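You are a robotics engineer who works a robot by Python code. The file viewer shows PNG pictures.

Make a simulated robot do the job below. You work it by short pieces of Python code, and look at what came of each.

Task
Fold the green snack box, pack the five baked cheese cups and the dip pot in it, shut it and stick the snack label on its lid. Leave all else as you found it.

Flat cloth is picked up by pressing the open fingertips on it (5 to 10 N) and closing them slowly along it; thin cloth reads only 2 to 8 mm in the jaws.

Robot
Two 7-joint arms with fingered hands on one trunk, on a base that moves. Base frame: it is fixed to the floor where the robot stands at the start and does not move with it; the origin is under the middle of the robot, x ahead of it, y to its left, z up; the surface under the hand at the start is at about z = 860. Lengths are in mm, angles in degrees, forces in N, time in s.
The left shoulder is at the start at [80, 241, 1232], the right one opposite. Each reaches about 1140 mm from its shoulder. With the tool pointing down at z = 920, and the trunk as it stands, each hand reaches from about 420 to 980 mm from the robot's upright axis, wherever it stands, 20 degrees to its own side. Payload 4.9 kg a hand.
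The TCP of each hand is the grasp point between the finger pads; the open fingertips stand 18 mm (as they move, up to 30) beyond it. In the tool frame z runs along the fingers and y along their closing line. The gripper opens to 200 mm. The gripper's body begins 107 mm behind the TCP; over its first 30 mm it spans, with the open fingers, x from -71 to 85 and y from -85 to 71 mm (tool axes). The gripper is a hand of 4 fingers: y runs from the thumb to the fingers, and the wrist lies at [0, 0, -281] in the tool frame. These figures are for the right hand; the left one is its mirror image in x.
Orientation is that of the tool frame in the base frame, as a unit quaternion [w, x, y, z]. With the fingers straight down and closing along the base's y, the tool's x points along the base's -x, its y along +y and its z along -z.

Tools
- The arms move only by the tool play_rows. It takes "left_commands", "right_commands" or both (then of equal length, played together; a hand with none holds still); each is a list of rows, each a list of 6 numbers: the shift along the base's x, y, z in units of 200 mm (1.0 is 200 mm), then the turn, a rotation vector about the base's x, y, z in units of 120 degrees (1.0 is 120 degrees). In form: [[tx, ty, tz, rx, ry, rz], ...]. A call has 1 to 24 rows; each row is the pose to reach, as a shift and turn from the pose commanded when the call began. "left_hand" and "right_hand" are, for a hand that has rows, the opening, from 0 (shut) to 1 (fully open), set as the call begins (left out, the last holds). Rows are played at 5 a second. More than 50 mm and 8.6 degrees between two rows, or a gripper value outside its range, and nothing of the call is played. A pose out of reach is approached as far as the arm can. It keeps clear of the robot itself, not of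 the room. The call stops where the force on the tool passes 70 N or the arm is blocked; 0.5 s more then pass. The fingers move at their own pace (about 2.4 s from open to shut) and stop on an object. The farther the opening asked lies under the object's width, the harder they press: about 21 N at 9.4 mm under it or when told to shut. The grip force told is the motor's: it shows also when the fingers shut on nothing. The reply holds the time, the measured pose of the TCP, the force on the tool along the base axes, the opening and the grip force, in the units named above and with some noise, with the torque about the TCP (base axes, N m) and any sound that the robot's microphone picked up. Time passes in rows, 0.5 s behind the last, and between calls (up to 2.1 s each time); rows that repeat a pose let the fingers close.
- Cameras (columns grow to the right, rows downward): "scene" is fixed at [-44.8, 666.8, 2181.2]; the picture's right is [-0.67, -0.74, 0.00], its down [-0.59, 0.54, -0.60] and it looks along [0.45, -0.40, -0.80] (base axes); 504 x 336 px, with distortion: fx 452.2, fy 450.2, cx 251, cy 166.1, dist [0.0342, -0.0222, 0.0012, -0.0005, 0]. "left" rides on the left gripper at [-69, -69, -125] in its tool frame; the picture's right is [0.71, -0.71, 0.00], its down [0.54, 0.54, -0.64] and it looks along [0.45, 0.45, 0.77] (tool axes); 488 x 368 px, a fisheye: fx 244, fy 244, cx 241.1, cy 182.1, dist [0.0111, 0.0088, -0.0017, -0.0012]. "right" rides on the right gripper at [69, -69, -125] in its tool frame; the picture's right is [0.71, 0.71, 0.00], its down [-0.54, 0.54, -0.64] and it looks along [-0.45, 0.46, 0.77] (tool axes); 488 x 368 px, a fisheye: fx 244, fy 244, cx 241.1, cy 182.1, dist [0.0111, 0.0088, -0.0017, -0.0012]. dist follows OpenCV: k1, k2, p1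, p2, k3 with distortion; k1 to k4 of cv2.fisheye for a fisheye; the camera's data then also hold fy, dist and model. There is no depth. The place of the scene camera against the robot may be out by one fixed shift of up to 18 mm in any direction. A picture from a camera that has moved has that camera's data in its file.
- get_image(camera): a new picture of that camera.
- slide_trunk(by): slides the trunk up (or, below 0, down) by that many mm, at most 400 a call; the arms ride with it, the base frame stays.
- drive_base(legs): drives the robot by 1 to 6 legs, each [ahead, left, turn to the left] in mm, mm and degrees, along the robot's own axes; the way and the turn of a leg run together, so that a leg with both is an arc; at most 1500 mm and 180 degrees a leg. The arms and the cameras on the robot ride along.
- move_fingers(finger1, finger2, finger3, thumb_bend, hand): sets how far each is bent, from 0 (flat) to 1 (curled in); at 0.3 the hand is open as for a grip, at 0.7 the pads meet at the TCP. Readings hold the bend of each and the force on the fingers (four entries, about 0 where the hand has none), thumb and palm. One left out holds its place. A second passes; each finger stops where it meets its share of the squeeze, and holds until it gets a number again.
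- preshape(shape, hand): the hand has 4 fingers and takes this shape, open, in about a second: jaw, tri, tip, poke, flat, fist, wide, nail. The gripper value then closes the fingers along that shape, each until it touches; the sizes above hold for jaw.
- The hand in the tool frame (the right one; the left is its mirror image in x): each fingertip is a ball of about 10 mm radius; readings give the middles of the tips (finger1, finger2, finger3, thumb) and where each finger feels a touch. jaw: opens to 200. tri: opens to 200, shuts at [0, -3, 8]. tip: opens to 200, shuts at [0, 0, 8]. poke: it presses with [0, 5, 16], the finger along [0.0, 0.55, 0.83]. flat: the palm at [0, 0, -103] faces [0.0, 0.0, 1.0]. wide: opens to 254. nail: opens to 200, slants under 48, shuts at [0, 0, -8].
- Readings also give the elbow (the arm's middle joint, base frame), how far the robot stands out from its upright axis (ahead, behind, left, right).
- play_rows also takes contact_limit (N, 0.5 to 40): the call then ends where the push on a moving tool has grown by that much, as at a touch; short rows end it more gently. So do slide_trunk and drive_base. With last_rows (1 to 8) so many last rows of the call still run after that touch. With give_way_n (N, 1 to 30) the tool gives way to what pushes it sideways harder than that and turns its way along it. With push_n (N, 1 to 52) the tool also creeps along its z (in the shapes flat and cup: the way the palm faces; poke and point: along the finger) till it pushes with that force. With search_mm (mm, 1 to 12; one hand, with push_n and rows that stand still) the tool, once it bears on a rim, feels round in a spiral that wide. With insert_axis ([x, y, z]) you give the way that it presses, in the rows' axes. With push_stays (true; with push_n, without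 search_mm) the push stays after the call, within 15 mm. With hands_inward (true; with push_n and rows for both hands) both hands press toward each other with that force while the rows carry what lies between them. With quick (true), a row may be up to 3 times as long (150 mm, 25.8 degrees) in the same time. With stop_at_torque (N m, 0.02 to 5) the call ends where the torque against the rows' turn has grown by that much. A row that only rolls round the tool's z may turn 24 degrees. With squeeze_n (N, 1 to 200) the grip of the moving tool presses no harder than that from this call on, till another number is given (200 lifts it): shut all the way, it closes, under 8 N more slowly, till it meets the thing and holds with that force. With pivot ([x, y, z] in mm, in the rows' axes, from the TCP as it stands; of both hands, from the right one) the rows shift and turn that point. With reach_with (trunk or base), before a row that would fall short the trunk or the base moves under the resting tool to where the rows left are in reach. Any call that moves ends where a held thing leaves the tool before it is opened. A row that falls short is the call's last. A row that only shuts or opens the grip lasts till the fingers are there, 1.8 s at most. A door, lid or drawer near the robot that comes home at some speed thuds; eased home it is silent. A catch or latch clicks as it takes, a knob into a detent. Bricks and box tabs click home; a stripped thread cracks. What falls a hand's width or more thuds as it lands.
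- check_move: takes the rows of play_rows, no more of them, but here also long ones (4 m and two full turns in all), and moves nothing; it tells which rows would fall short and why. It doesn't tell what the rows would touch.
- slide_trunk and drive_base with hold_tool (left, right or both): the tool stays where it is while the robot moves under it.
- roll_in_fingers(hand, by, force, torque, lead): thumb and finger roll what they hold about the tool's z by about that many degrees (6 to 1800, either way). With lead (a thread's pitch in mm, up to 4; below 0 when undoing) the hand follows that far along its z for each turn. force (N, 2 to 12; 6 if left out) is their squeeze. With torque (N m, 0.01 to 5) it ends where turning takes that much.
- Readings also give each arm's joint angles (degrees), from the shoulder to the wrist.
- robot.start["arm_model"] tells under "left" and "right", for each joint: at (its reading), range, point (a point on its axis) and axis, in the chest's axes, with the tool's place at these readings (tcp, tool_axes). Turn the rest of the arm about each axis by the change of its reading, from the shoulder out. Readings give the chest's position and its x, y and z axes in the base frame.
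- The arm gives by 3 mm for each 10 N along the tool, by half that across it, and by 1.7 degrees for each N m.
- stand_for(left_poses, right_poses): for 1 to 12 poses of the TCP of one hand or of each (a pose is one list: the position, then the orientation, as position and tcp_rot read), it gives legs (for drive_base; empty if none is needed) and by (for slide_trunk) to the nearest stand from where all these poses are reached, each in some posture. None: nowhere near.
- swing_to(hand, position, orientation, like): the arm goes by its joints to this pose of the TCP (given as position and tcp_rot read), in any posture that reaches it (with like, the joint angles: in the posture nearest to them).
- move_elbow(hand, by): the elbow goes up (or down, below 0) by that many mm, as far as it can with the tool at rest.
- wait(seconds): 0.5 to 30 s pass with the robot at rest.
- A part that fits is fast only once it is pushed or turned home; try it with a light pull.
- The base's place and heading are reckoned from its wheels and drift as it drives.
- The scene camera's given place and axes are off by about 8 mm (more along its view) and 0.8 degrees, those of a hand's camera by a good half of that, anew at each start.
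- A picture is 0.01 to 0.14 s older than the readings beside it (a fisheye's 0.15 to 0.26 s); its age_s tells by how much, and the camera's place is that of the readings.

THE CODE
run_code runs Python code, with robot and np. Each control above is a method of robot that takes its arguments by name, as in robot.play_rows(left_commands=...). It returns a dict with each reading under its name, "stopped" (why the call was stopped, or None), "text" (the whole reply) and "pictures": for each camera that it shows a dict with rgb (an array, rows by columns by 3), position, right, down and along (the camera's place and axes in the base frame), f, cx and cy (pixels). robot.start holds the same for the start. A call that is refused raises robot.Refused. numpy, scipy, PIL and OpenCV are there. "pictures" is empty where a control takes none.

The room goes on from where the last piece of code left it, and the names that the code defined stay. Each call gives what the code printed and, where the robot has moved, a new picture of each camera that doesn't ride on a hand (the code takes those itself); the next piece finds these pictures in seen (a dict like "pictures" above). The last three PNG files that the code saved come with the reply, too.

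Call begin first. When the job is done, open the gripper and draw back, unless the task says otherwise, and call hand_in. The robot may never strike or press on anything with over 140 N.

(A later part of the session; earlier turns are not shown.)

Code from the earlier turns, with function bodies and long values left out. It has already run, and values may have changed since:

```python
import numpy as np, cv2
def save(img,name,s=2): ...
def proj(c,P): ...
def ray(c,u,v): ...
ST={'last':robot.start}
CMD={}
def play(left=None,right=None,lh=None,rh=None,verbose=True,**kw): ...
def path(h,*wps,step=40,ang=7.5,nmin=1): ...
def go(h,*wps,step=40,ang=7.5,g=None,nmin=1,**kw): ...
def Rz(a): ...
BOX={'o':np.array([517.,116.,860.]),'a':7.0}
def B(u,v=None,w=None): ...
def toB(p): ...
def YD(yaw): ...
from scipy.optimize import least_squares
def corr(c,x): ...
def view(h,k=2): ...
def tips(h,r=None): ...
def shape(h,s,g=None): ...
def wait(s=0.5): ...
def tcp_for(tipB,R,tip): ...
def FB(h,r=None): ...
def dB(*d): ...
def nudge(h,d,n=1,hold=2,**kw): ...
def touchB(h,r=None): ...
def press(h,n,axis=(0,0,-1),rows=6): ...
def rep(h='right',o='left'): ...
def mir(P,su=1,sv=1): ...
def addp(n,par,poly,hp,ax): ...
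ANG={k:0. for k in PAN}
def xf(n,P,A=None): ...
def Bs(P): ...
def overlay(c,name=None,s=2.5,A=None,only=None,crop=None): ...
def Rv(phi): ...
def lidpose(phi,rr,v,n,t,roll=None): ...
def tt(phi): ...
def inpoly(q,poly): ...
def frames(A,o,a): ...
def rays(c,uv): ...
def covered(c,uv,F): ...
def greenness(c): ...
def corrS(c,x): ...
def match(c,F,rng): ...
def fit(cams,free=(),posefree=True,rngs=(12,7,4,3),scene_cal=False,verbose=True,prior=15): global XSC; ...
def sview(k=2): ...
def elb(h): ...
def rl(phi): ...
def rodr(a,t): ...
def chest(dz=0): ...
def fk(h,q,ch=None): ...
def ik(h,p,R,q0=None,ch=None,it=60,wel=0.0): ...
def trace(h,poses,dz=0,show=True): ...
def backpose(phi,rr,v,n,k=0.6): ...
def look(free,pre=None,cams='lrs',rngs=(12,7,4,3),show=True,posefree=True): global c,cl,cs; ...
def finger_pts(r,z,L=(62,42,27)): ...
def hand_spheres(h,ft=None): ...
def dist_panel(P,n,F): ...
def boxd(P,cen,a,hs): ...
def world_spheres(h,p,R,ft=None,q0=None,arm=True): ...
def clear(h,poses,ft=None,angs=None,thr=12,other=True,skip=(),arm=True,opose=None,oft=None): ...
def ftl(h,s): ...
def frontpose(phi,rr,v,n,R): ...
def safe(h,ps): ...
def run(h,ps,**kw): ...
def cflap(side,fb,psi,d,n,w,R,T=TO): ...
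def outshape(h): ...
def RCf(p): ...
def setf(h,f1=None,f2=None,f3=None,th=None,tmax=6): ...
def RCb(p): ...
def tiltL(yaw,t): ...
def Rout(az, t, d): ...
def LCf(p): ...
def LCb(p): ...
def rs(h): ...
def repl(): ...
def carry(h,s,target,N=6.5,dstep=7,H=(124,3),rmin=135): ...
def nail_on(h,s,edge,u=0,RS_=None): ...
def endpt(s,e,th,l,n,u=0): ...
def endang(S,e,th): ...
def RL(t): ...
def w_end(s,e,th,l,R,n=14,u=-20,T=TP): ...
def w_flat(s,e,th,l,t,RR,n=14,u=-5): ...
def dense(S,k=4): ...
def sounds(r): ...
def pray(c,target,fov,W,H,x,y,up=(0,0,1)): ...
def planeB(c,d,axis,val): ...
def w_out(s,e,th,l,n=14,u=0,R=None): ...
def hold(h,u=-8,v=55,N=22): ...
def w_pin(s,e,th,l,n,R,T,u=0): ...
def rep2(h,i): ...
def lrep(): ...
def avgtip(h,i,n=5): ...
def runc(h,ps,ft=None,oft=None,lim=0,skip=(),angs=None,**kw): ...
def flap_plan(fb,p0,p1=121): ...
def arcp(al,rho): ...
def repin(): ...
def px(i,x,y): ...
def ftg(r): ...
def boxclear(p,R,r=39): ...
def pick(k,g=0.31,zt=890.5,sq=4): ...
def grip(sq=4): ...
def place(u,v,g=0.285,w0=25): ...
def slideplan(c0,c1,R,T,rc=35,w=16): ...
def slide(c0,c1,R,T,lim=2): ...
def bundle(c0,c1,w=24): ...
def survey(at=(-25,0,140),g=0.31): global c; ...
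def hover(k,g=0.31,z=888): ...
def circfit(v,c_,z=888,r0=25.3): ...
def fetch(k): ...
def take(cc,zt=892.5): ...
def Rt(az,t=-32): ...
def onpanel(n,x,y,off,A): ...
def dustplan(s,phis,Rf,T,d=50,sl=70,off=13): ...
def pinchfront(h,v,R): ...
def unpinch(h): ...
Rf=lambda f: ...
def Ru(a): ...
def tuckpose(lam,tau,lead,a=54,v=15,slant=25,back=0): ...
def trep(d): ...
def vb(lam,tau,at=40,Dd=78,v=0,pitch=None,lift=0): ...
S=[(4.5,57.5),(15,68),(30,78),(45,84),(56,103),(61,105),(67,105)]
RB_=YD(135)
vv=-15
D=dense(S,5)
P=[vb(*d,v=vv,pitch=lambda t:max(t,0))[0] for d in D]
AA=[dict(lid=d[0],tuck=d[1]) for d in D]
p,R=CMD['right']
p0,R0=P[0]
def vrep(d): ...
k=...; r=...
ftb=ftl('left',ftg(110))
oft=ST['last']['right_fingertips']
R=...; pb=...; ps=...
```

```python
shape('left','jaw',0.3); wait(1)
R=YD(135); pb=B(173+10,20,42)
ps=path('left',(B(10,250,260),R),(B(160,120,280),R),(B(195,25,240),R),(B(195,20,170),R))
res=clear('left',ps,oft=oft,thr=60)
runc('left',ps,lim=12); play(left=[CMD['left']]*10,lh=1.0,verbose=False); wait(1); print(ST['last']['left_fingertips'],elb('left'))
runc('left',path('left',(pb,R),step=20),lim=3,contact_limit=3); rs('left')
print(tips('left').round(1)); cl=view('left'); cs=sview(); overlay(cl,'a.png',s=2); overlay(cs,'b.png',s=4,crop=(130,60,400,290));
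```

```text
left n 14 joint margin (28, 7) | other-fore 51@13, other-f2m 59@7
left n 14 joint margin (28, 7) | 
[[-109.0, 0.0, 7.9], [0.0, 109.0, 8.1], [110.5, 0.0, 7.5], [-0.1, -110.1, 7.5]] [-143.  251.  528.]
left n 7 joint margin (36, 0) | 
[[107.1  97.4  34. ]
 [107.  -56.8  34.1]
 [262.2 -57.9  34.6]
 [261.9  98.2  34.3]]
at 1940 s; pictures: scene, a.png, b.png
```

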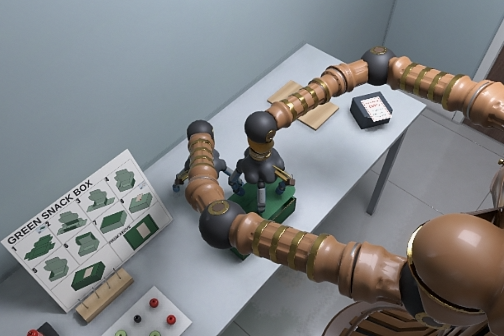

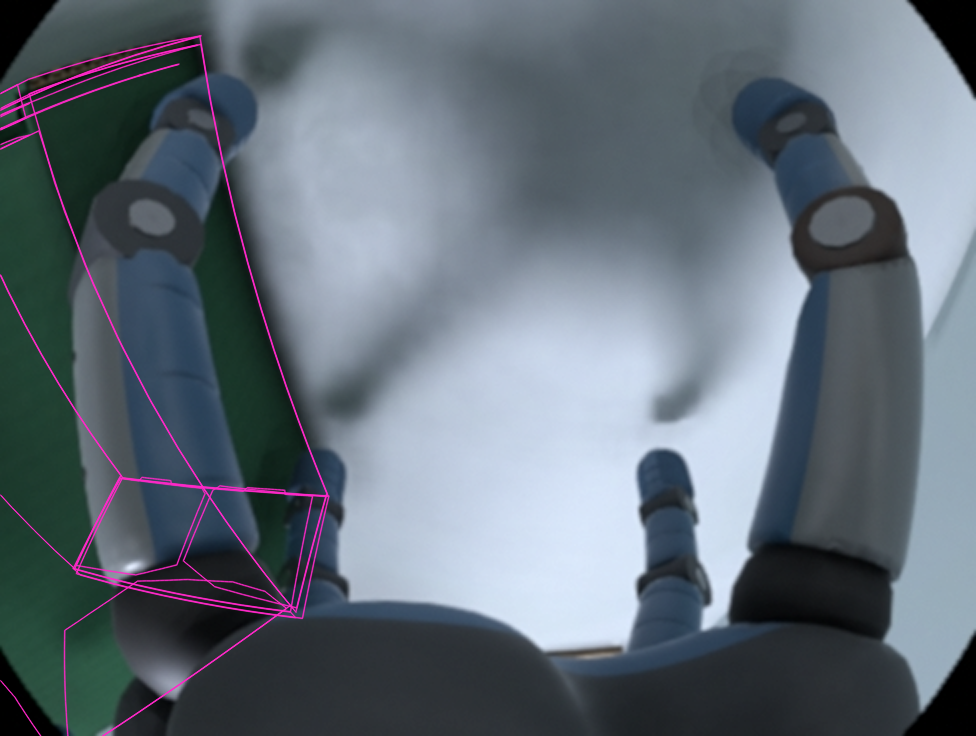

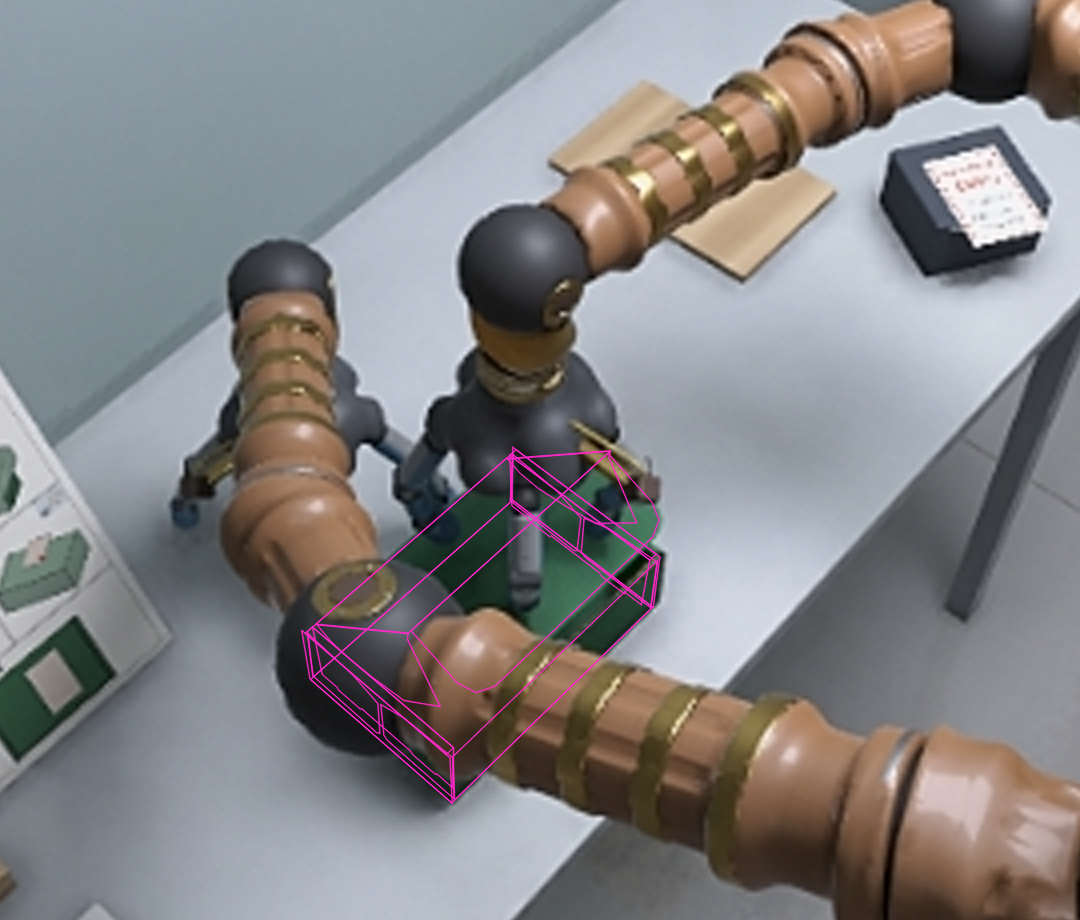

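```python
nudge('left',(-6,0,-10),n=3)
for k in range(8):
    nudge('left',(-1.5,0,0),hold=2); tb=touchB('left')
    if tb or tips('left')[:2,0].mean()<92: break
print(tips('left').round(1),tb,FB('left').round(1))
ANG.update(back=90)
S=[(42,83),(46,87),(53,100),(58,105),(61,106)]
D=dense(S,4); P=[vb(*d,v=vv,pitch=lambda t:max(t,0))[0] for d in D]
print(toB(P[0][0]),toB(CMD['right'][0]))
for k in range(1,13,2):
    r=run('right',path('right',P[k],P[k+1],step=4)+[P[k+1]]*2); vrep(D[k+1])
    if np.linalg.norm(FB('right'))>11 or r['stopped']: break
ANG.update(lid=D[k+1][0],tuck=D[k+1][1])
c=view('right',3); cl=view('left'); overlay(c,'a.png',s=2.5); save(c['rgb'],'b.png',2.5)
```

```text
[[ 94.1  98.6  23. ]
 [ 94.4 -55.6  22.9]
 [249.6 -56.3  23.8]
 [248.9  99.8  23.7]] [None, array([ 84. , -59.3,  25. ]), None, None] [ 0.8 -0.2  0.1]
[-26.44890716 -15.         194.73751879] [-25.669679   -14.93504814 196.15370334]
[44. 85.] F [-2.6  0.4  2.3] ff [3.3, 0.0, 0.0, 0.1, 0.0, 0.0] L [-66.5  29.5 170. ] None U None None | left [ 1.5 -0.2  0.5] []
[46. 87.] F [-2.7  0.3  2.6] ff [3.9, 0.1, 0.1, 0.0, 0.0, 0.0] L [-68.1  28.1 164.9] None U None None | left [1.9 0.2 0.5] []
[50. 94.] F [-3.7 -0.2  2.8] ff [4.9, 0.1, 0.0, 0.0, 0.0, 0.0] L [-72.   28.5 150.9] None U None None | left [2.3 0.2 0. ] []
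[ 53. 100.] F [-4.5  0.6  3.2] ff [5.6, 0.0, 0.0, 0.0, 0.0, 0.0] L [-73.1  28.7 140.4] None U None None | left [ 3.7 -0.   0.7] []
[ 56. 102.] F [-4.8  1.3  2.5] ff [5.3, 0.0, 0.1, 0.0, 0.0, 0.0] L [-71.8  28.7 130.7] None U None None | left [ 4.6 -0.3  0.5] []
[ 58. 105.] F [-4.4  1.2  2.4] ff [4.8, 0.1, 0.0, 0.0, 0.0, 0.1] L [-73.   29.2 122.8] None U None None | left [5.3 0.  0.2] []
at 1954 s; pictures: scene, a.png, b.png
```

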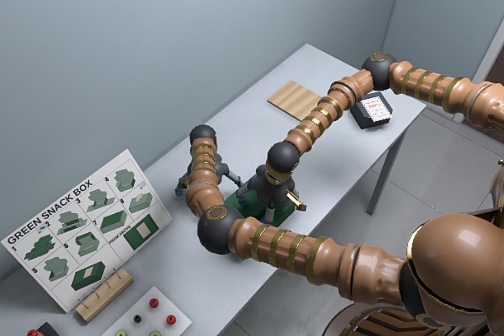

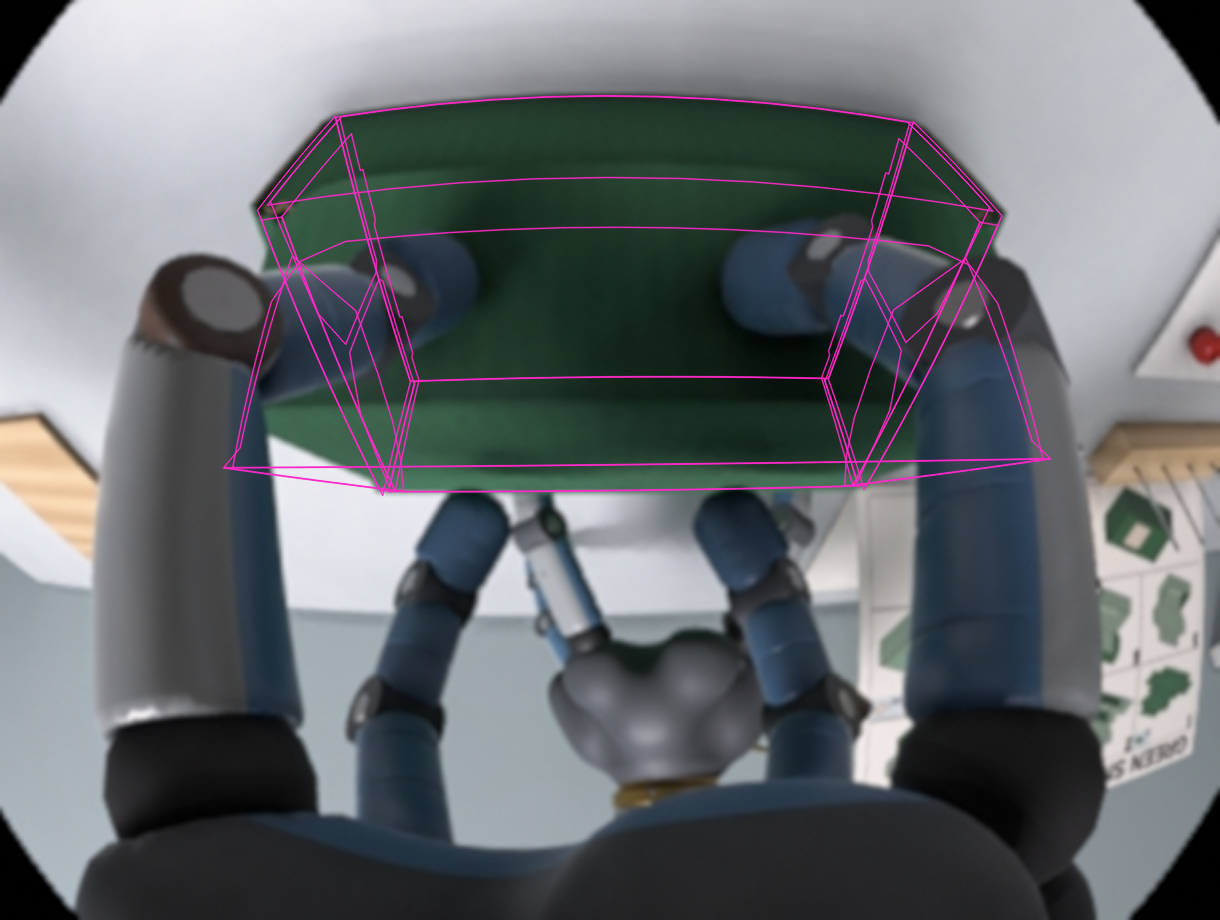

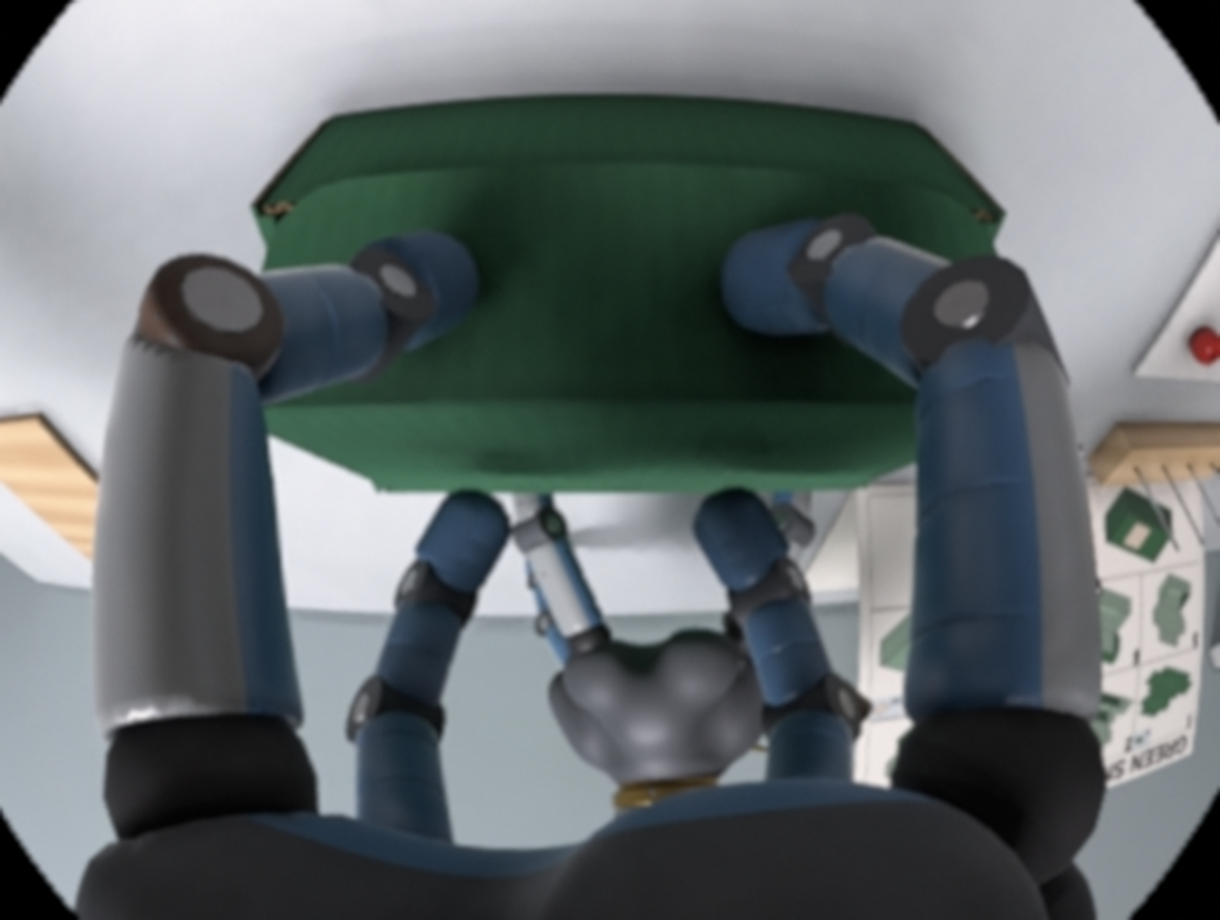

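```python
def pxr(x,y,s=2.5): return (x+.5)/s-.5,(y+.5)/s-.5
def lineres(c,P0,P1,pts):
    uv=proj(c,Bs(np.linspace(P0,P1,200))); out=[]
    for x,y in pts:
        x,y=pxr(x,y); j=np.abs(uv[:,0]-x).argmin(); out.append(uv[j,1]-y)
    return out
tL=np.mean([touchB('right')[0]],0); tipL=np.mean([tips('right')[0] for k in range(1)],0); print(tL,tipL,toB(c['position']))
def res(x,bk):
    A={**ANG,'lid':x[0],'tuck':x[1],'back':bk}
    r=lineres(c,onpanel('lid',319,-112,3,A),onpanel('lid',319,112,3,A),[(450,403),(620,403),(800,403)])
    r+=lineres(c,onpanel('tuck',390,-89,3,A),onpanel('tuck',390,89,3,A),[(450,166),(620,162),(800,170)])
    return r
for bk in [86,88,90,92]:
    s=least_squares(res,[64,95],args=(bk,)); A={**ANG,'lid':s.x[0],'tuck':s.x[1],'back':bk}
    a=onpanel('tuck',319,28,3,A); b=onpanel('tuck',390,28,3,A); e_=(b-a)/71; n_=np.array([e_[2],0,-e_[0]])
    print(bk,s.x.round(1),np.round(s.fun,1),'crease',a.round(1),'tip',b.round(1),'touch off',round((tL-a)@n_,1),'a',round((tL-a)@e_,1))
```

```text
[-72.9  28.4 122.1] [-80.2719941   24.96556808 131.90163376] [-165.84124919  -14.62698243  248.09580962]
86 [69.6 92.1] [ 0.7 -0.4 -0.3  0.5 -0.4 -0.1] crease [-61.1  28.  147.3] tip [-88.   28.   81.6] touch off 1.4 a 27.8
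88 [67. 94.] [ 0.7 -0.4 -0.3  0.5 -0.4 -0.1] crease [-63.1  28.  149. ] tip [-88.6  28.   82.7] touch off -0.5 a 28.6
90 [64.3 95.9] [ 0.7 -0.4 -0.3  0.6 -0.4 -0.2] crease [-65.1  28.  150.7] tip [-89.1  28.   83.9] touch off -2.3 a 29.5
92 [61.6 97.7] [ 0.7 -0.4 -0.3  0.5 -0.4 -0.1] crease [-66.9  28.  152.3] tip [-89.6  28.   85. ] touch off -4.0 a 30.5
at 1954 s; pictures: none, as the robot has not moved
```

```python
def vstate(bk=None,name='a.png'):
    global c
    c=view('right',4); g=cv2.GaussianBlur(c['rgb'][...,1].astype(float),(0,0),0.8)
    col=g[:,225:270].mean(1); d=np.gradient(col)
    pk=[(j,round(d[j],1)) for j in range(20,215) if abs(d[j])>0.9 and abs(d[j])>=abs(d[j-1]) and abs(d[j])>=abs(d[j+1])]
    print('edges',pk); save(c['rgb'][0:230,70:420],name,3.5); return pk
def solve(yc,yt,bk=87.5):
    def res(x):
        A={**ANG,'lid':x[0],'tuck':x[1],'back':bk}
        return lineres(c,onpanel('lid',319,-112,3,A),onpanel('lid',319,112,3,A),[(620,(yc+.5)*2.5-.5)])+lineres(c,onpanel('tuck',390,-89,3,A),onpanel('tuck',390,89,3,A),[(620,(yt+.5)*2.5-.5)])
    s=least_squares(res,[64,95]); A={**ANG,'lid':s.x[0],'tuck':s.x[1],'back':bk}
    a=onpanel('tuck',319,28,3,A); b=onpanel('tuck',390,28,3,A); e_=(b-a)/71; n_=np.array([e_[2],0,-e_[0]]); tL=touchB('right')[0]
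    print(bk,s.x.round(1),'crease',a.round(1),'tip',b.round(1),'touch off',round((tL-a)@n_,1),'a',round((tL-a)@e_,1)); return A
nudge('right',(3.5,0,7),n=4); vrep([0])
nudge('right',(4,0,-1.2),n=4); vrep([1])
vstate(); print('wall top at row',proj(c,Bs(np.array([[-83,-15,79.5],[-80,-15,79.5]]))))
```

```text
[0] F [-4.2  0.8  2.2] ff [4.6, 0.0, 0.0, 0.0, 0.0, 0.0] L [-69.   27.6 129.3] None U None None | left [ 6.  -0.2  0.1] []
[1] F [-4.8  0.6  2.7] ff [4.7, 0.0, 0.0, 0.0, 0.4, 0.0] L [-66.7  28.4 128.3] [-62.8 -52.8 134.9] U None None | left [6.7 0.2 0.8] []
edges [(21, np.float64(-3.5)), (28, np.float64(-24.6)), (32, np.float64(2.7)), (53, np.float64(-1.1)), (58, np.float64(-8.1)), (62, np.float64(-2.3)), (67, np.float64(10.8)), (162, np.float64(3.9)), (184, np.float64(5.2)), (190, np.float64(24.4)), (202, np.float64(-3.7)), (206, np.float64(-4.1))]
wall top at row [[237.82922259  56.54866377]
 [237.86045933  60.1240186 ]]
at 1957 s; pictures: scene, a.png
```

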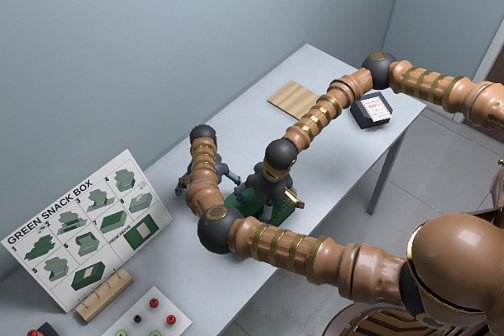

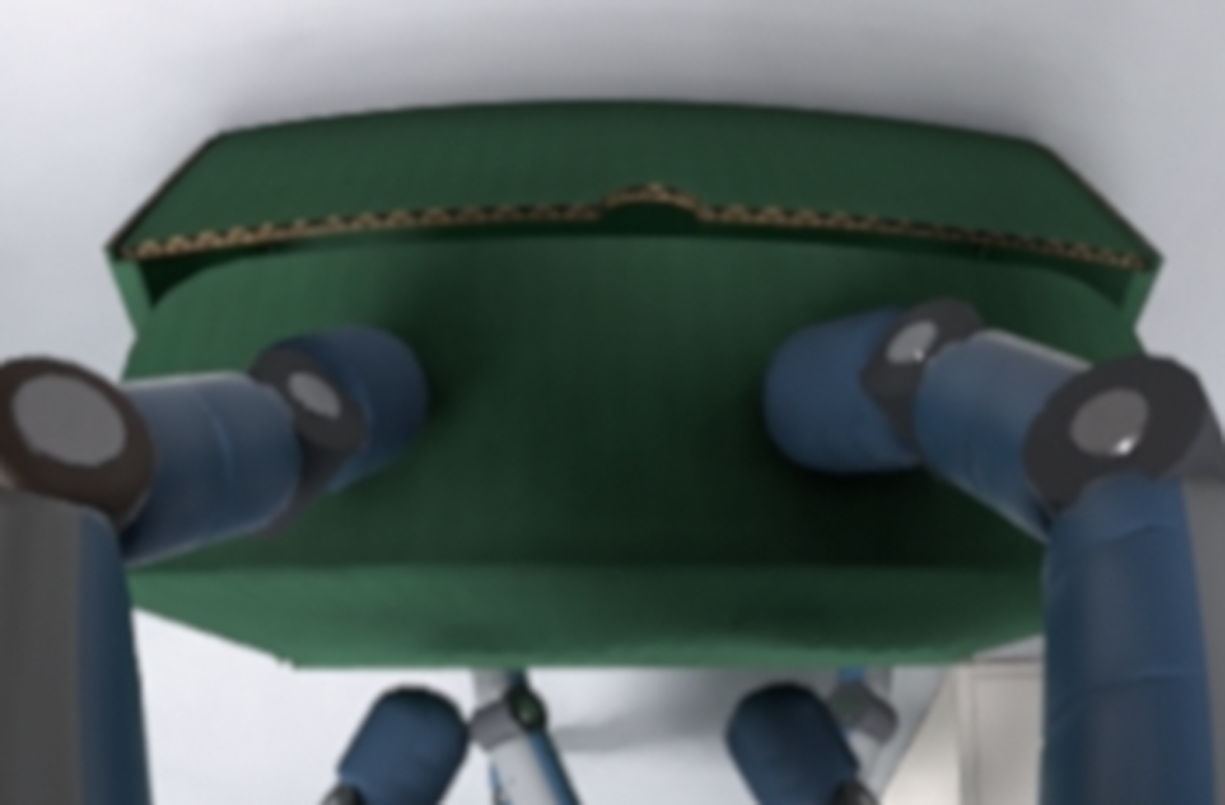

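```python
fit([c],[],rngs=(4,3)); 
for bk in [86,88]: A=solve(162,67,bk)
for row in [58,60.5,63]: print(row,planeB(c,ray(c,238,row),2,79.5).round(1))
print(planeB(c,ray(c,238,28),2,0).round(1), touchB('left'))
```

```text
box [532.4 170.3 860. ] 4.76 {} med res 0.5 {'sL': 5, 'cfL': 4, 'dL': 10, 'tuck': 2, 'front': 40, 'base': 35, 'eL': 15, 'lid': 58, 'back': 34, 'eR': 16, 'dR': 16, 'sR': 5}
86 [ 65.9 100. ] crease [-56.7  28.  156.3] tip [-78.7  28.   88.8] touch off -0.2 a 28.6
88 [ 63.3 101.7] crease [-58.6  28.  157.9] tip [-79.3  28.   90. ] touch off -2.0 a 29.6
58 [-81.9 -13.5  79.5]
60.5 [-79.8 -13.6  79.5]
63 [-77.7 -13.6  79.5]
[-81.9 -13.3   0. ] [array([ 83.5, 103. ,  24.5]), array([ 85. , -56.6,  24.8]), None, None]
at 1957 s; pictures: none, as the robot has not moved
```

```python
nudge('right',(1.6,0,-0.4),n=2); vrep([0])
nudge('right',(-1.7,0,-6),n=4); vrep([1]); pk=vstate()
```

```text
[0] F [-4.8  0.   2.6] ff [4.9, 0.1, 0.0, 0.0, 0.4, 0.0] L [-63.4  28.6 130.4] [-60.5 -52.  135.6] U None None | left [ 6.8 -0.3  0.5] []
[1] F [-5.2 -0.1  2.5] ff [4.3, 0.0, 0.1, 0.0, 0.7, 0.0] L [-64.5  29.2 123.4] [-61.9 -51.6 129.6] U None None | left [ 7.  -0.1 -0.5] []
edges [(21, np.float64(-3.6)), (29, np.float64(-23.4)), (34, np.float64(2.2)), (55, np.float64(-1.6)), (60, np.float64(-5.6)), (65, np.float64(-3.8)), (71, np.float64(7.0)), (159, np.float64(2.4)), (189, np.float64(6.1)), (195, np.float64(21.3)), (209, np.float64(-5.8))]
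at 1960 s; pictures: scene, a.png
```

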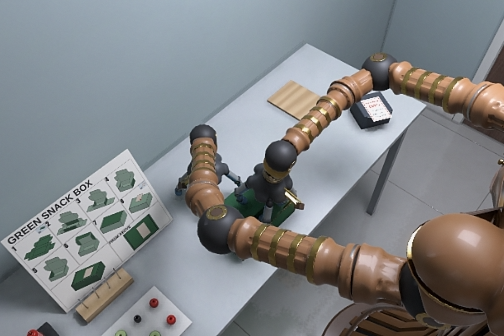

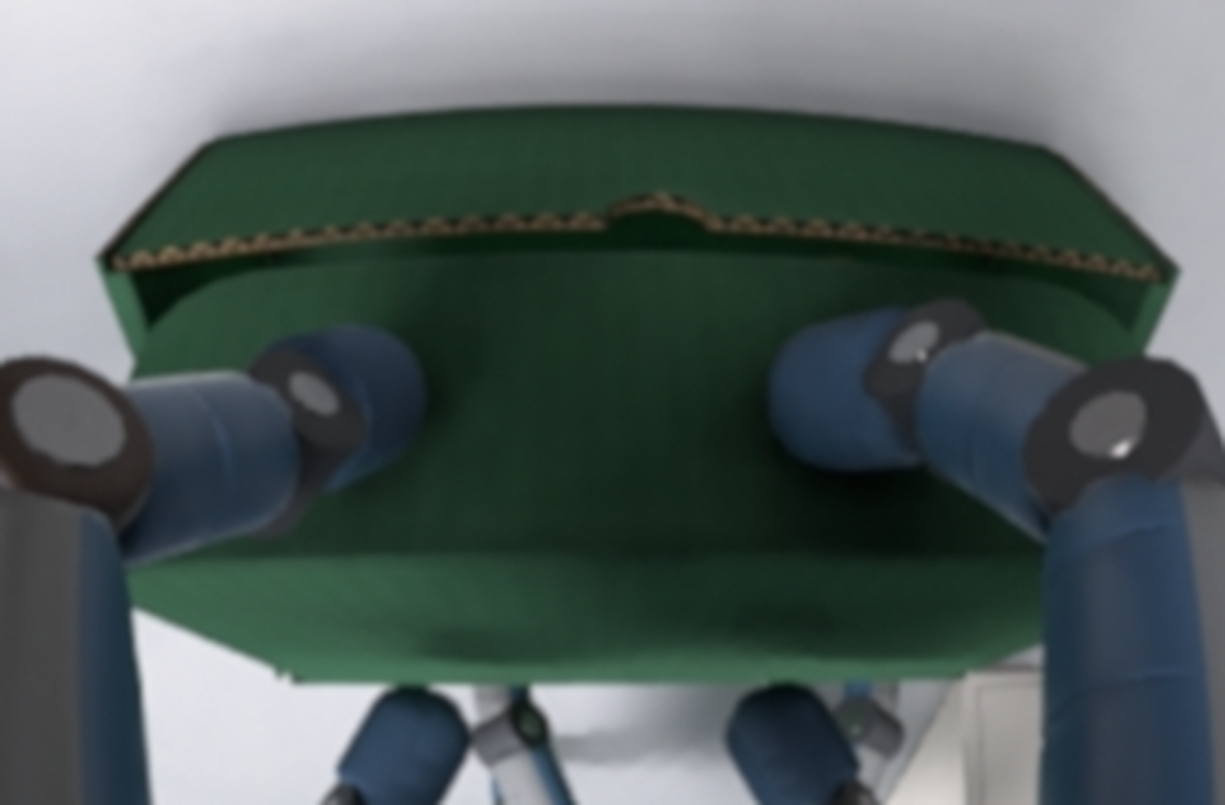

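```python
A=solve(159,71,86)
for d in [(-1.5,0,-5),(-1.3,0,-5),(-1.1,0,-5)]:
    nudge('right',d,n=4); vrep(d)
pk=vstate()
```

```text
86 [ 68.4 103.9] crease [-59.8  28.  149.9] tip [-74.3  28.   80.4] touch off -1.8 a 27.1
[-2.  0. -5.] F [-4.8  0.3  2.3] ff [3.5, 0.0, 0.0, 0.1, 1.5, 0.1] L [-65.7  26.7 118.3] [-65.1 -51.9 123.8] U None None | left [ 6.4 -0.5 -0.1] []
[-1.  0. -5.] F [-4.  -0.3  1.9] ff [3.0, 0.0, 0.0, 0.0, 1.6, 0.0] L [-65.4  27.7 116.3] [-64.3 -51.5 119.3] U None None | left [ 6.4 -0.3  0.2] []
[-1.  0. -5.] F [-4.7  0.5  2.2] ff [3.1, 0.0, 0.0, 0.0, 1.6, 0.0] L [-66.8  26.2 112.3] [-66.6 -52.3 115.4] U None None | left [6.5 0.2 0.4] []
edges [(28, np.float64(-4.1)), (37, np.float64(-22.6)), (41, np.float64(2.6)), (67, np.float64(-2.8)), (73, np.float64(-5.8)), (78, np.float64(-2.1)), (85, np.float64(1.7)), (94, np.float64(1.0)), (157, np.float64(2.1)), (193, np.float64(4.7)), (198, np.float64(4.9)), (207, np.float64(18.5))]
at 1965 s; pictures: scene, a.png
```

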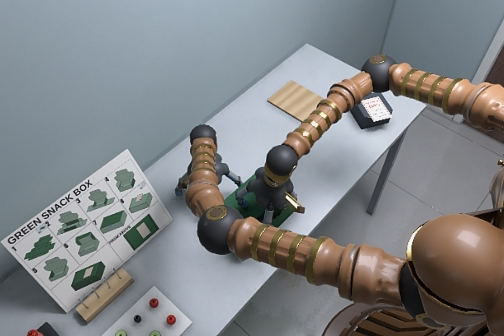

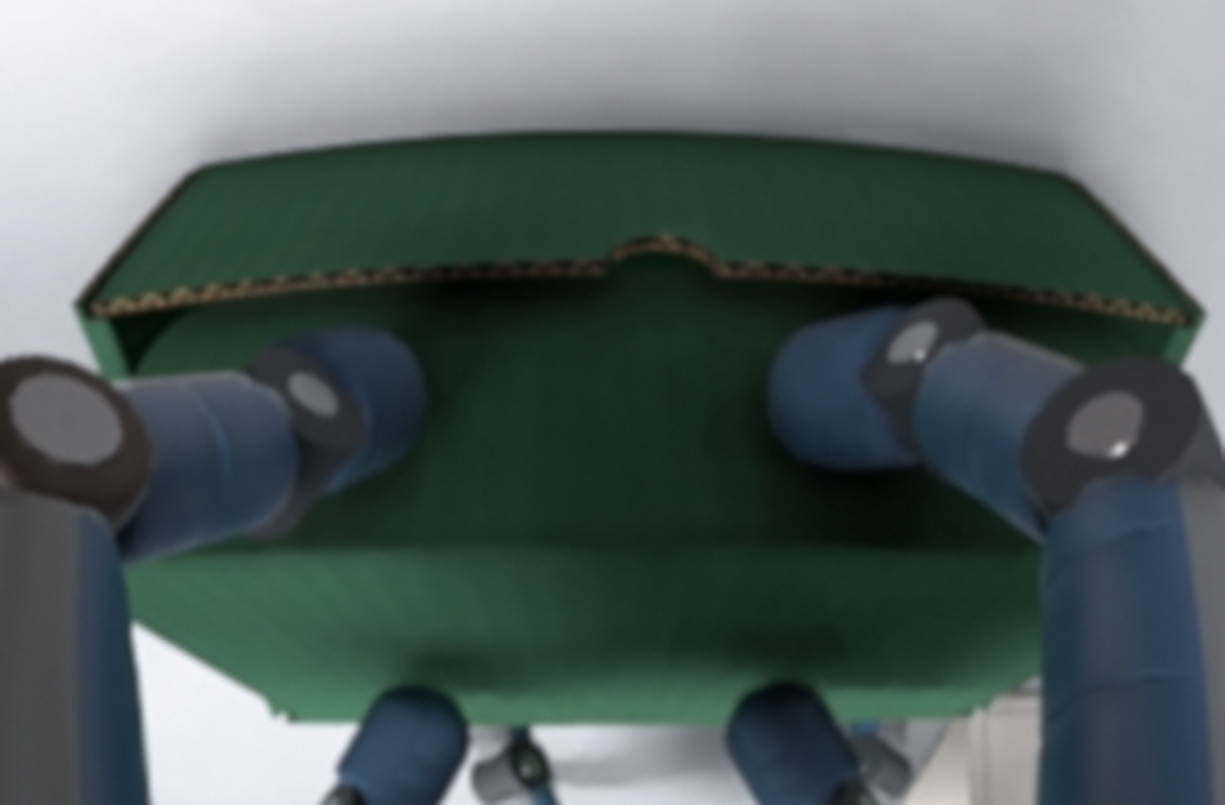

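```python
def rot_about(h,ptB,ang,shift=(0,0,0),n=2):
    p,R=CMD[h]; q=B(ptB); ps=[]
    for i in range(1,n+1):
        Q=Rv(ang*i/n); ps.append((q+Q.apply(p-q)+dB(*shift)*i/n,Q*R))
    return play(**{h:ps+[ps[-1]]*2},verbose=False)
T=tips('right'); print(T.round(1))
for k in range(8):
    T=tips('right'); Lm=(T[0]+T[3])/2
    r=rot_about('right',Lm,-2); vrep([k])
    if max(r['right_finger forces'][1:3])>0.5: break
print(tips('right').round(1))
```

```text
[[-75.8  25.5 116.4]
 [  0.4  25.6 133. ]
 [  1.1 -51.7 133.7]
 [-74.2 -53.5 115.9]]
[0] F [-3.7 -0.3  1.8] ff [2.2, 0.1, 0.1, 0.1, 2.0, 0.1] L [-67.8  24.5 115.7] [-67.  -52.4 116.1] U None None | left [5.9 0.3 0.1] []
[1] F [-4.  -0.2  1.1] ff [2.2, 0.0, 0.0, 0.0, 1.8, 0.1] L [-68.4  25.  116.5] [-67.8 -52.2 116.5] U None None | left [ 5.7  0.4 -0.3] []
[2] F [-4.1 -0.5  3.5] ff [2.0, 1.2, 2.4, 0.0, 2.6, 0.0] L [-66.7  25.9 115.4] [-67.3 -51.3 116.3] U [ -1.3  30.2 115.7] [  0.5 -54.9 114.5] | left [6.  0.2 0.2] []
[[-75.9  26.3 117.4]
 [  1.6  26.7 126.5]
 [  2.6 -50.5 127.1]
 [-75.  -51.9 118.1]]
at 1969 s; pictures: scene
```

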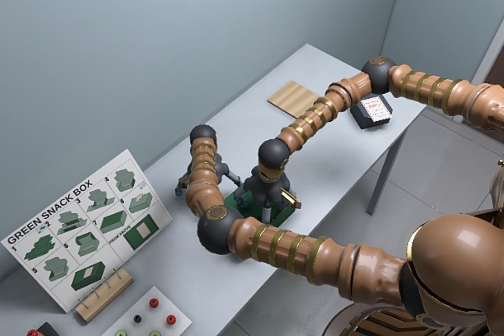

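```python
nudge('right',(-5,0,-1),n=3); vrep([0]); nudge('right',(-6,0,-1),n=3); vrep([1])
for k in range(5):
    T=tips('right'); Um=(T[1]+T[2])/2
    r=rot_about('right',Um,-4.5,shift=(-1.5,0,-4.5),n=3); print(tips('right')[[0,1]].round(0).tolist(),end=' '); vrep([k])
    if np.linalg.norm(FB('right'))>14 or r['stopped']: break
c=view('right',3); save(c['rgb'],'a.png',2.5)
```

```text
[0] F [-2.4  0.6  3.8] ff [1.7, 1.0, 3.7, 0.1, 2.6, 0.0] L [-70.7  25.1 114.1] [-71.3 -53.2 114.1] U [ -6.5  28.6 113.8] [ -3.6 -56.  114.2] | left [ 4.   0.2 -0.4] []
[1] F [-0.2  0.3  2.3] ff [0.9, 0.6, 2.2, 0.1, 1.2, 0.0] L [-76.3  24.3 114.2] [-75.8 -52.1 113.4] U [-11.8  29.  111.4] [-12.3 -56.3 112.6] | left [1.5 0.5 0. ] []
[[-90.0, 25.0, 117.0], [-13.0, 25.0, 119.0]] [0] F [0.3 0.3 1.4] ff [0.0, 0.7, 0.3, 0.0, 0.0, 0.1] L None None U [-16.6  29.5 108.8] None | left [0.4 0.2 0.1] []
[[-89.0, 25.0, 118.0], [-11.0, 26.0, 114.0]] [1] F [0.5 0.1 1.7] ff [0.0, 0.7, 1.2, 0.0, 0.0, 0.0] L None None U [-15.4  30.7 103.5] [-15.2 -54.7 102.7] | left [ 0.3 -0.1  0. ] []
[[-92.0, 25.0, 119.0], [-16.0, 25.0, 109.0]] [2] F [ 0.1 -0.2  0.8] ff [0.0, 0.4, 1.1, 0.0, 0.0, 0.0] L None None U [-21.4  29.4  97.8] [-21.3 -55.1  99. ] | left [-0.1 -0.3  0.1] []
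[[-91.0, 25.0, 122.0], [-15.0, 26.0, 106.0]] [3] F [ 0.8 -0.5  1.8] ff [0.0, 0.4, 1.8, 0.1, 0.0, 0.0] L None None U [-12.8  21.8  93.8] [-12.3 -48.   94.7] | left [ 0.3 -0.1 -0.2] []
[[-90.0, 25.0, 123.0], [-16.0, 26.0, 101.0]] [4] F [ 0.1 -0.3  1.5] ff [0.0, 0.4, 0.6, 0.0, 0.0, 0.0] L None None U [-15.   20.5  89.2] [-16.6 -46.9  89.7] | left [ 0.2 -0.4  0.1] []
at 1978 s; pictures: scene, a.png
```

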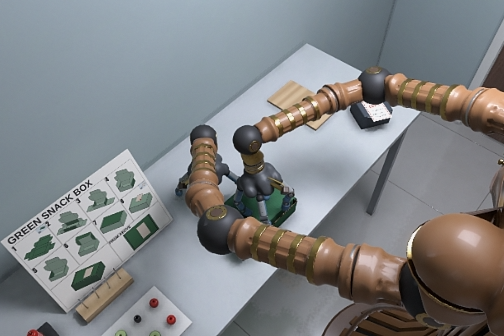

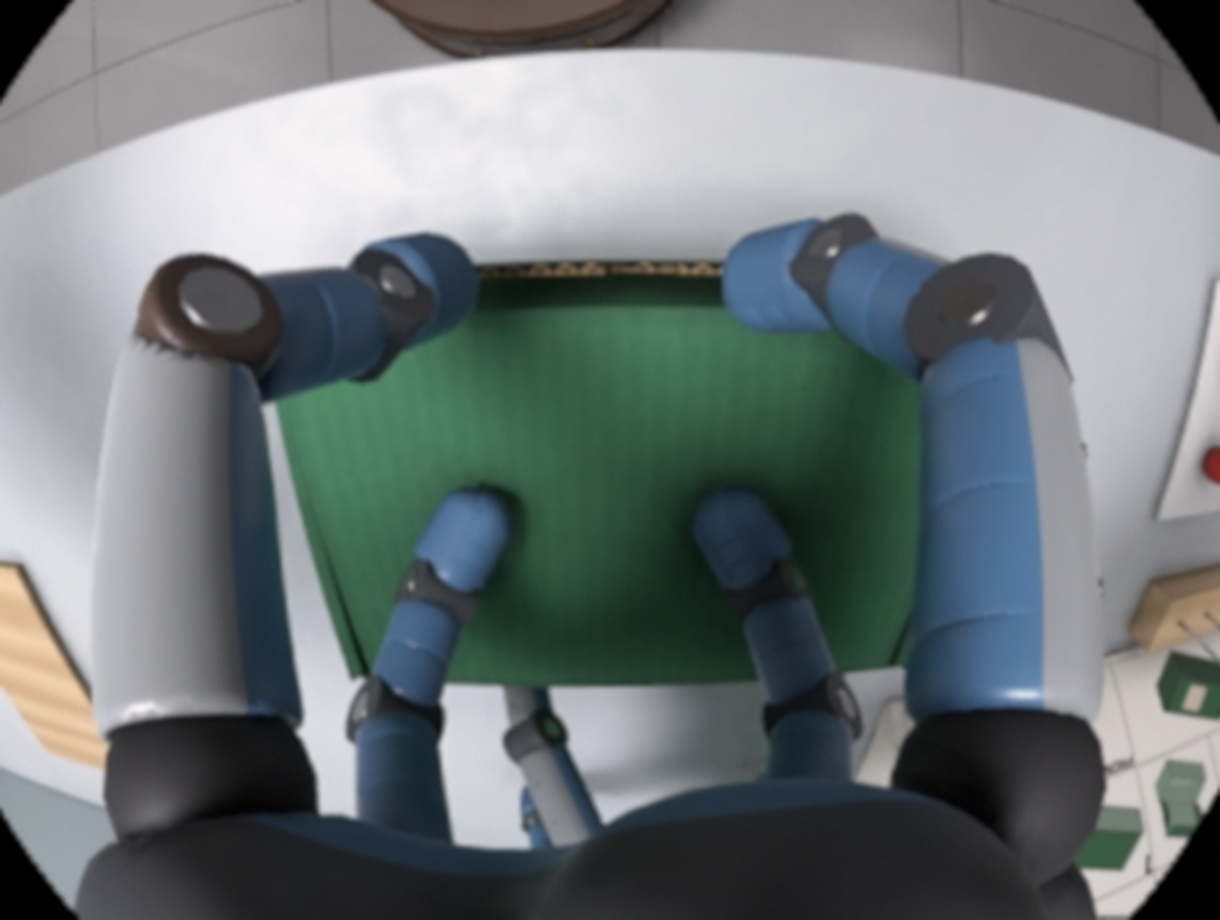

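```python
for k in range(10):
    r=nudge('right',(0,0,-2),n=1,hold=2); print(tips('right')[[1,2]].round(1).tolist(),end=' '); vrep([k])
    if FB('right')[2]>8 or r['stopped'] or tips('right')[1][2]<87: break
c=view('right',3); save(c['rgb'],'a.png',2.5)
```

```text
[[-16.2, 26.0, 99.6], [-16.3, -51.0, 99.9]] [0] F [-0.3 -0.2  1.9] ff [0.0, 0.0, 1.7, 0.0, 0.1, 0.0] L None None U None [-15.7 -46.5  87.9] | left [-0.1  0.2 -0. ] []
[[-16.3, 26.2, 97.9], [-15.0, -52.2, 98.9]] [1] F [0.1 0.3 1.2] ff [0.0, 0.0, 1.0, 0.0, 0.1, 0.1] L None None U None [-13.8 -48.9  87. ] | left [ 0.1  0.2 -0.2] []
[[-17.3, 25.7, 94.8], [-16.7, -52.0, 95.9]] [2] F [ 0.3 -0.2  1.8] ff [0.1, 0.0, 2.0, 0.0, 0.0, 0.0] L None None U None [-15.6 -48.5  83.3] | left [-0.1 -0.   0. ] []
[[-16.6, 26.8, 91.9], [-16.7, -51.4, 92.6]] [3] F [ 0.4 -0.2  1.1] ff [0.0, 0.0, 0.0, 0.1, 0.0, 0.0] L None None U None None | left [ 0.1 -0.1  0.1] []
[[-16.1, 26.1, 91.1], [-16.0, -51.6, 91.7]] [4] F [-0.4  0.2  1.6] ff [0.0, 1.1, 0.5, 0.0, 0.0, 0.1] L None None U [-15.2  21.   79.4] [-16.5 -46.6  80. ] | left [-0.1 -0.2 -0. ] []
[[-15.7, 26.1, 88.8], [-14.9, -51.2, 89.9]] [5] F [0.8 0.2 3.3] ff [0.0, 0.1, 3.8, 0.0, 0.0, 0.0] L None None U None [-14.6 -46.8  77.9] | left [0.  0.1 0.1] []
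[[-16.3, 24.4, 89.2], [-15.4, -52.0, 89.2]] [6] F [1.9 0.3 7.3] ff [0.0, 3.0, 4.0, 0.0, 0.0, 0.0] L None None U [-14.5  20.9  77. ] [-14.4 -46.8  77.9] | left [0.3 0.1 0.2] []
!! off by 6.7 right
[[-16.7, 26.3, 90.1], [-15.9, -50.1, 90.0]] [7] F [ 1.9  0.3 11. ] ff [0.0, 3.2, 7.2, 0.2, 0.0, 0.0] L None None U [-14.9  21.2  78.5] [-15.3 -46.   79.2] | left [-0.1 -0.1 -0.3] []
at 1987 s; pictures: scene, a.png
```

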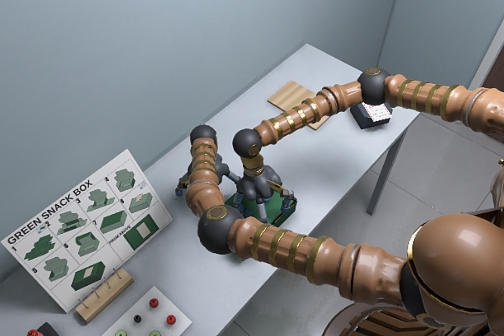

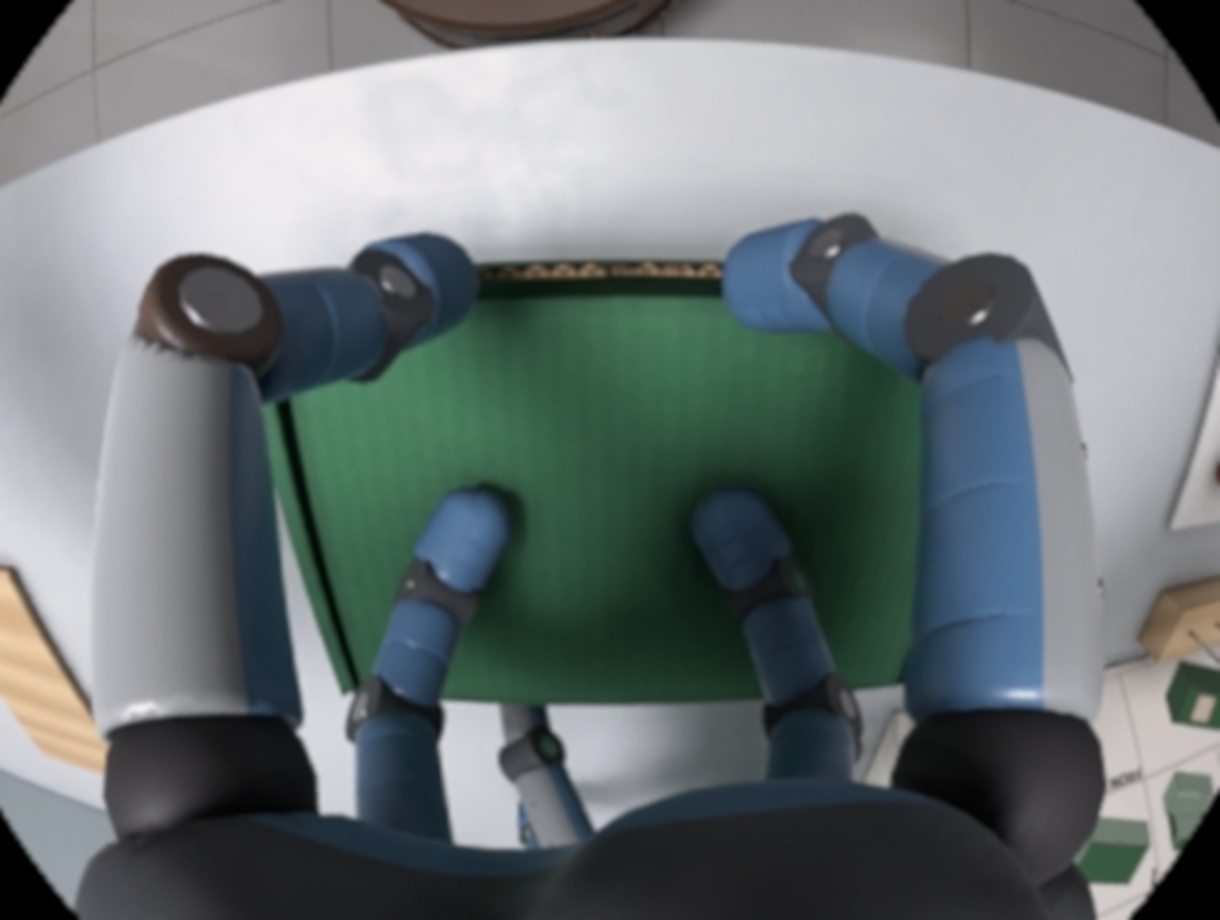

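```python
for k in range(10):
    r=nudge('right',(0,0,2.5),n=1,hold=3); print(tips('right')[[1,2]].round(1).tolist(),end=' '); vrep([k])
wait(3); vrep([0])
c=view('right',3); save(c['rgb'],'a.png',2.5)
```

```text
[[-17.8, 26.9, 90.3], [-17.7, -52.4, 91.0]] [0] F [-0.7  0.2  8.4] ff [0.0, 3.7, 4.3, 0.0, 0.1, 0.0] L None None U [-17.5  20.4  78.3] [-17.3 -47.1  78.8] | left [-0.1  0.4 -0.1] []
[[-16.8, 27.3, 91.3], [-17.2, -53.1, 90.8]] [1] F [0.1 0.7 4.2] ff [0.0, 1.2, 2.4, 0.1, 0.1, 0.1] L None None U [-15.9  22.2  78.6] [-16.  -49.2  78.8] | left [ 0.1  0.  -0.1] []
[[-16.7, 26.4, 90.7], [-16.1, -52.7, 90.3]] [2] F [ 0.1  0.  -0. ] ff [0.1, 0.1, 0.0, 0.0, 0.1, 0.0] L None None U None None | left [ 0.2  0.1 -0. ] []
[[-16.6, 27.0, 94.0], [-16.3, -51.8, 93.3]] [3] F [ 0.1 -0.2 -0.3] ff [0.0, 0.0, 0.1, 0.0, 0.0, 0.0] L None None U None None | left [-0.  -0.1  0.2] []
[[-16.2, 26.7, 96.4], [-16.0, -52.2, 95.7]] [4] F [ 0.1 -0.3 -0.4] ff [0.0, 0.0, 0.1, 0.0, 0.0, 0.0] L None None U None None | left [-0.2  0.   0. ] []
[[-17.0, 26.0, 100.5], [-16.7, -52.8, 99.8]] [5] F [-0.2 -0.3  0.1] ff [0.0, 0.1, 0.0, 0.1, 0.0, 0.1] L None None U None None | left [-0.2  0.1 -0.2] []
[[-16.2, 26.0, 101.7], [-15.9, -52.9, 101.0]] [6] F [-0.2  0.4 -0.2] ff [0.1, 0.0, 0.0, 0.0, 0.0, 0.0] L None None U None None | left [-0.1 -0.  -0.2] []
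[[-17.8, 26.9, 104.5], [-17.5, -51.9, 103.8]] [7] F [-0.2 -0.   0.4] ff [0.0, 0.0, 0.0, 0.0, 0.0, 0.0] L None None U None None | left [ 0.1 -0.2 -0.4] []
[[-18.2, 26.5, 106.1], [-17.9, -52.3, 105.4]] [8] F [ 0.2 -0.   0. ] ff [0.0, 0.0, 0.0, 0.1, 0.0, 0.1] L None None U None None | left [0.2 0.  0. ] []
[[-16.9, 26.9, 109.1], [-16.6, -51.9, 108.4]] [9] F [ 0.2 -0.2 -0.1] ff [0.0, 0.0, 0.1, 0.0, 0.1, 0.1] L None None U None None | left [-0.1 -0.3 -0.1] []
[0] F [ 0.  -0.1 -0.1] ff [0.1, 0.0, 0.0, 0.0, 0.1, 0.0] L None None U None None | left [-0.1  0.  -0. ] []
at 2000 s; pictures: scene, a.png
```

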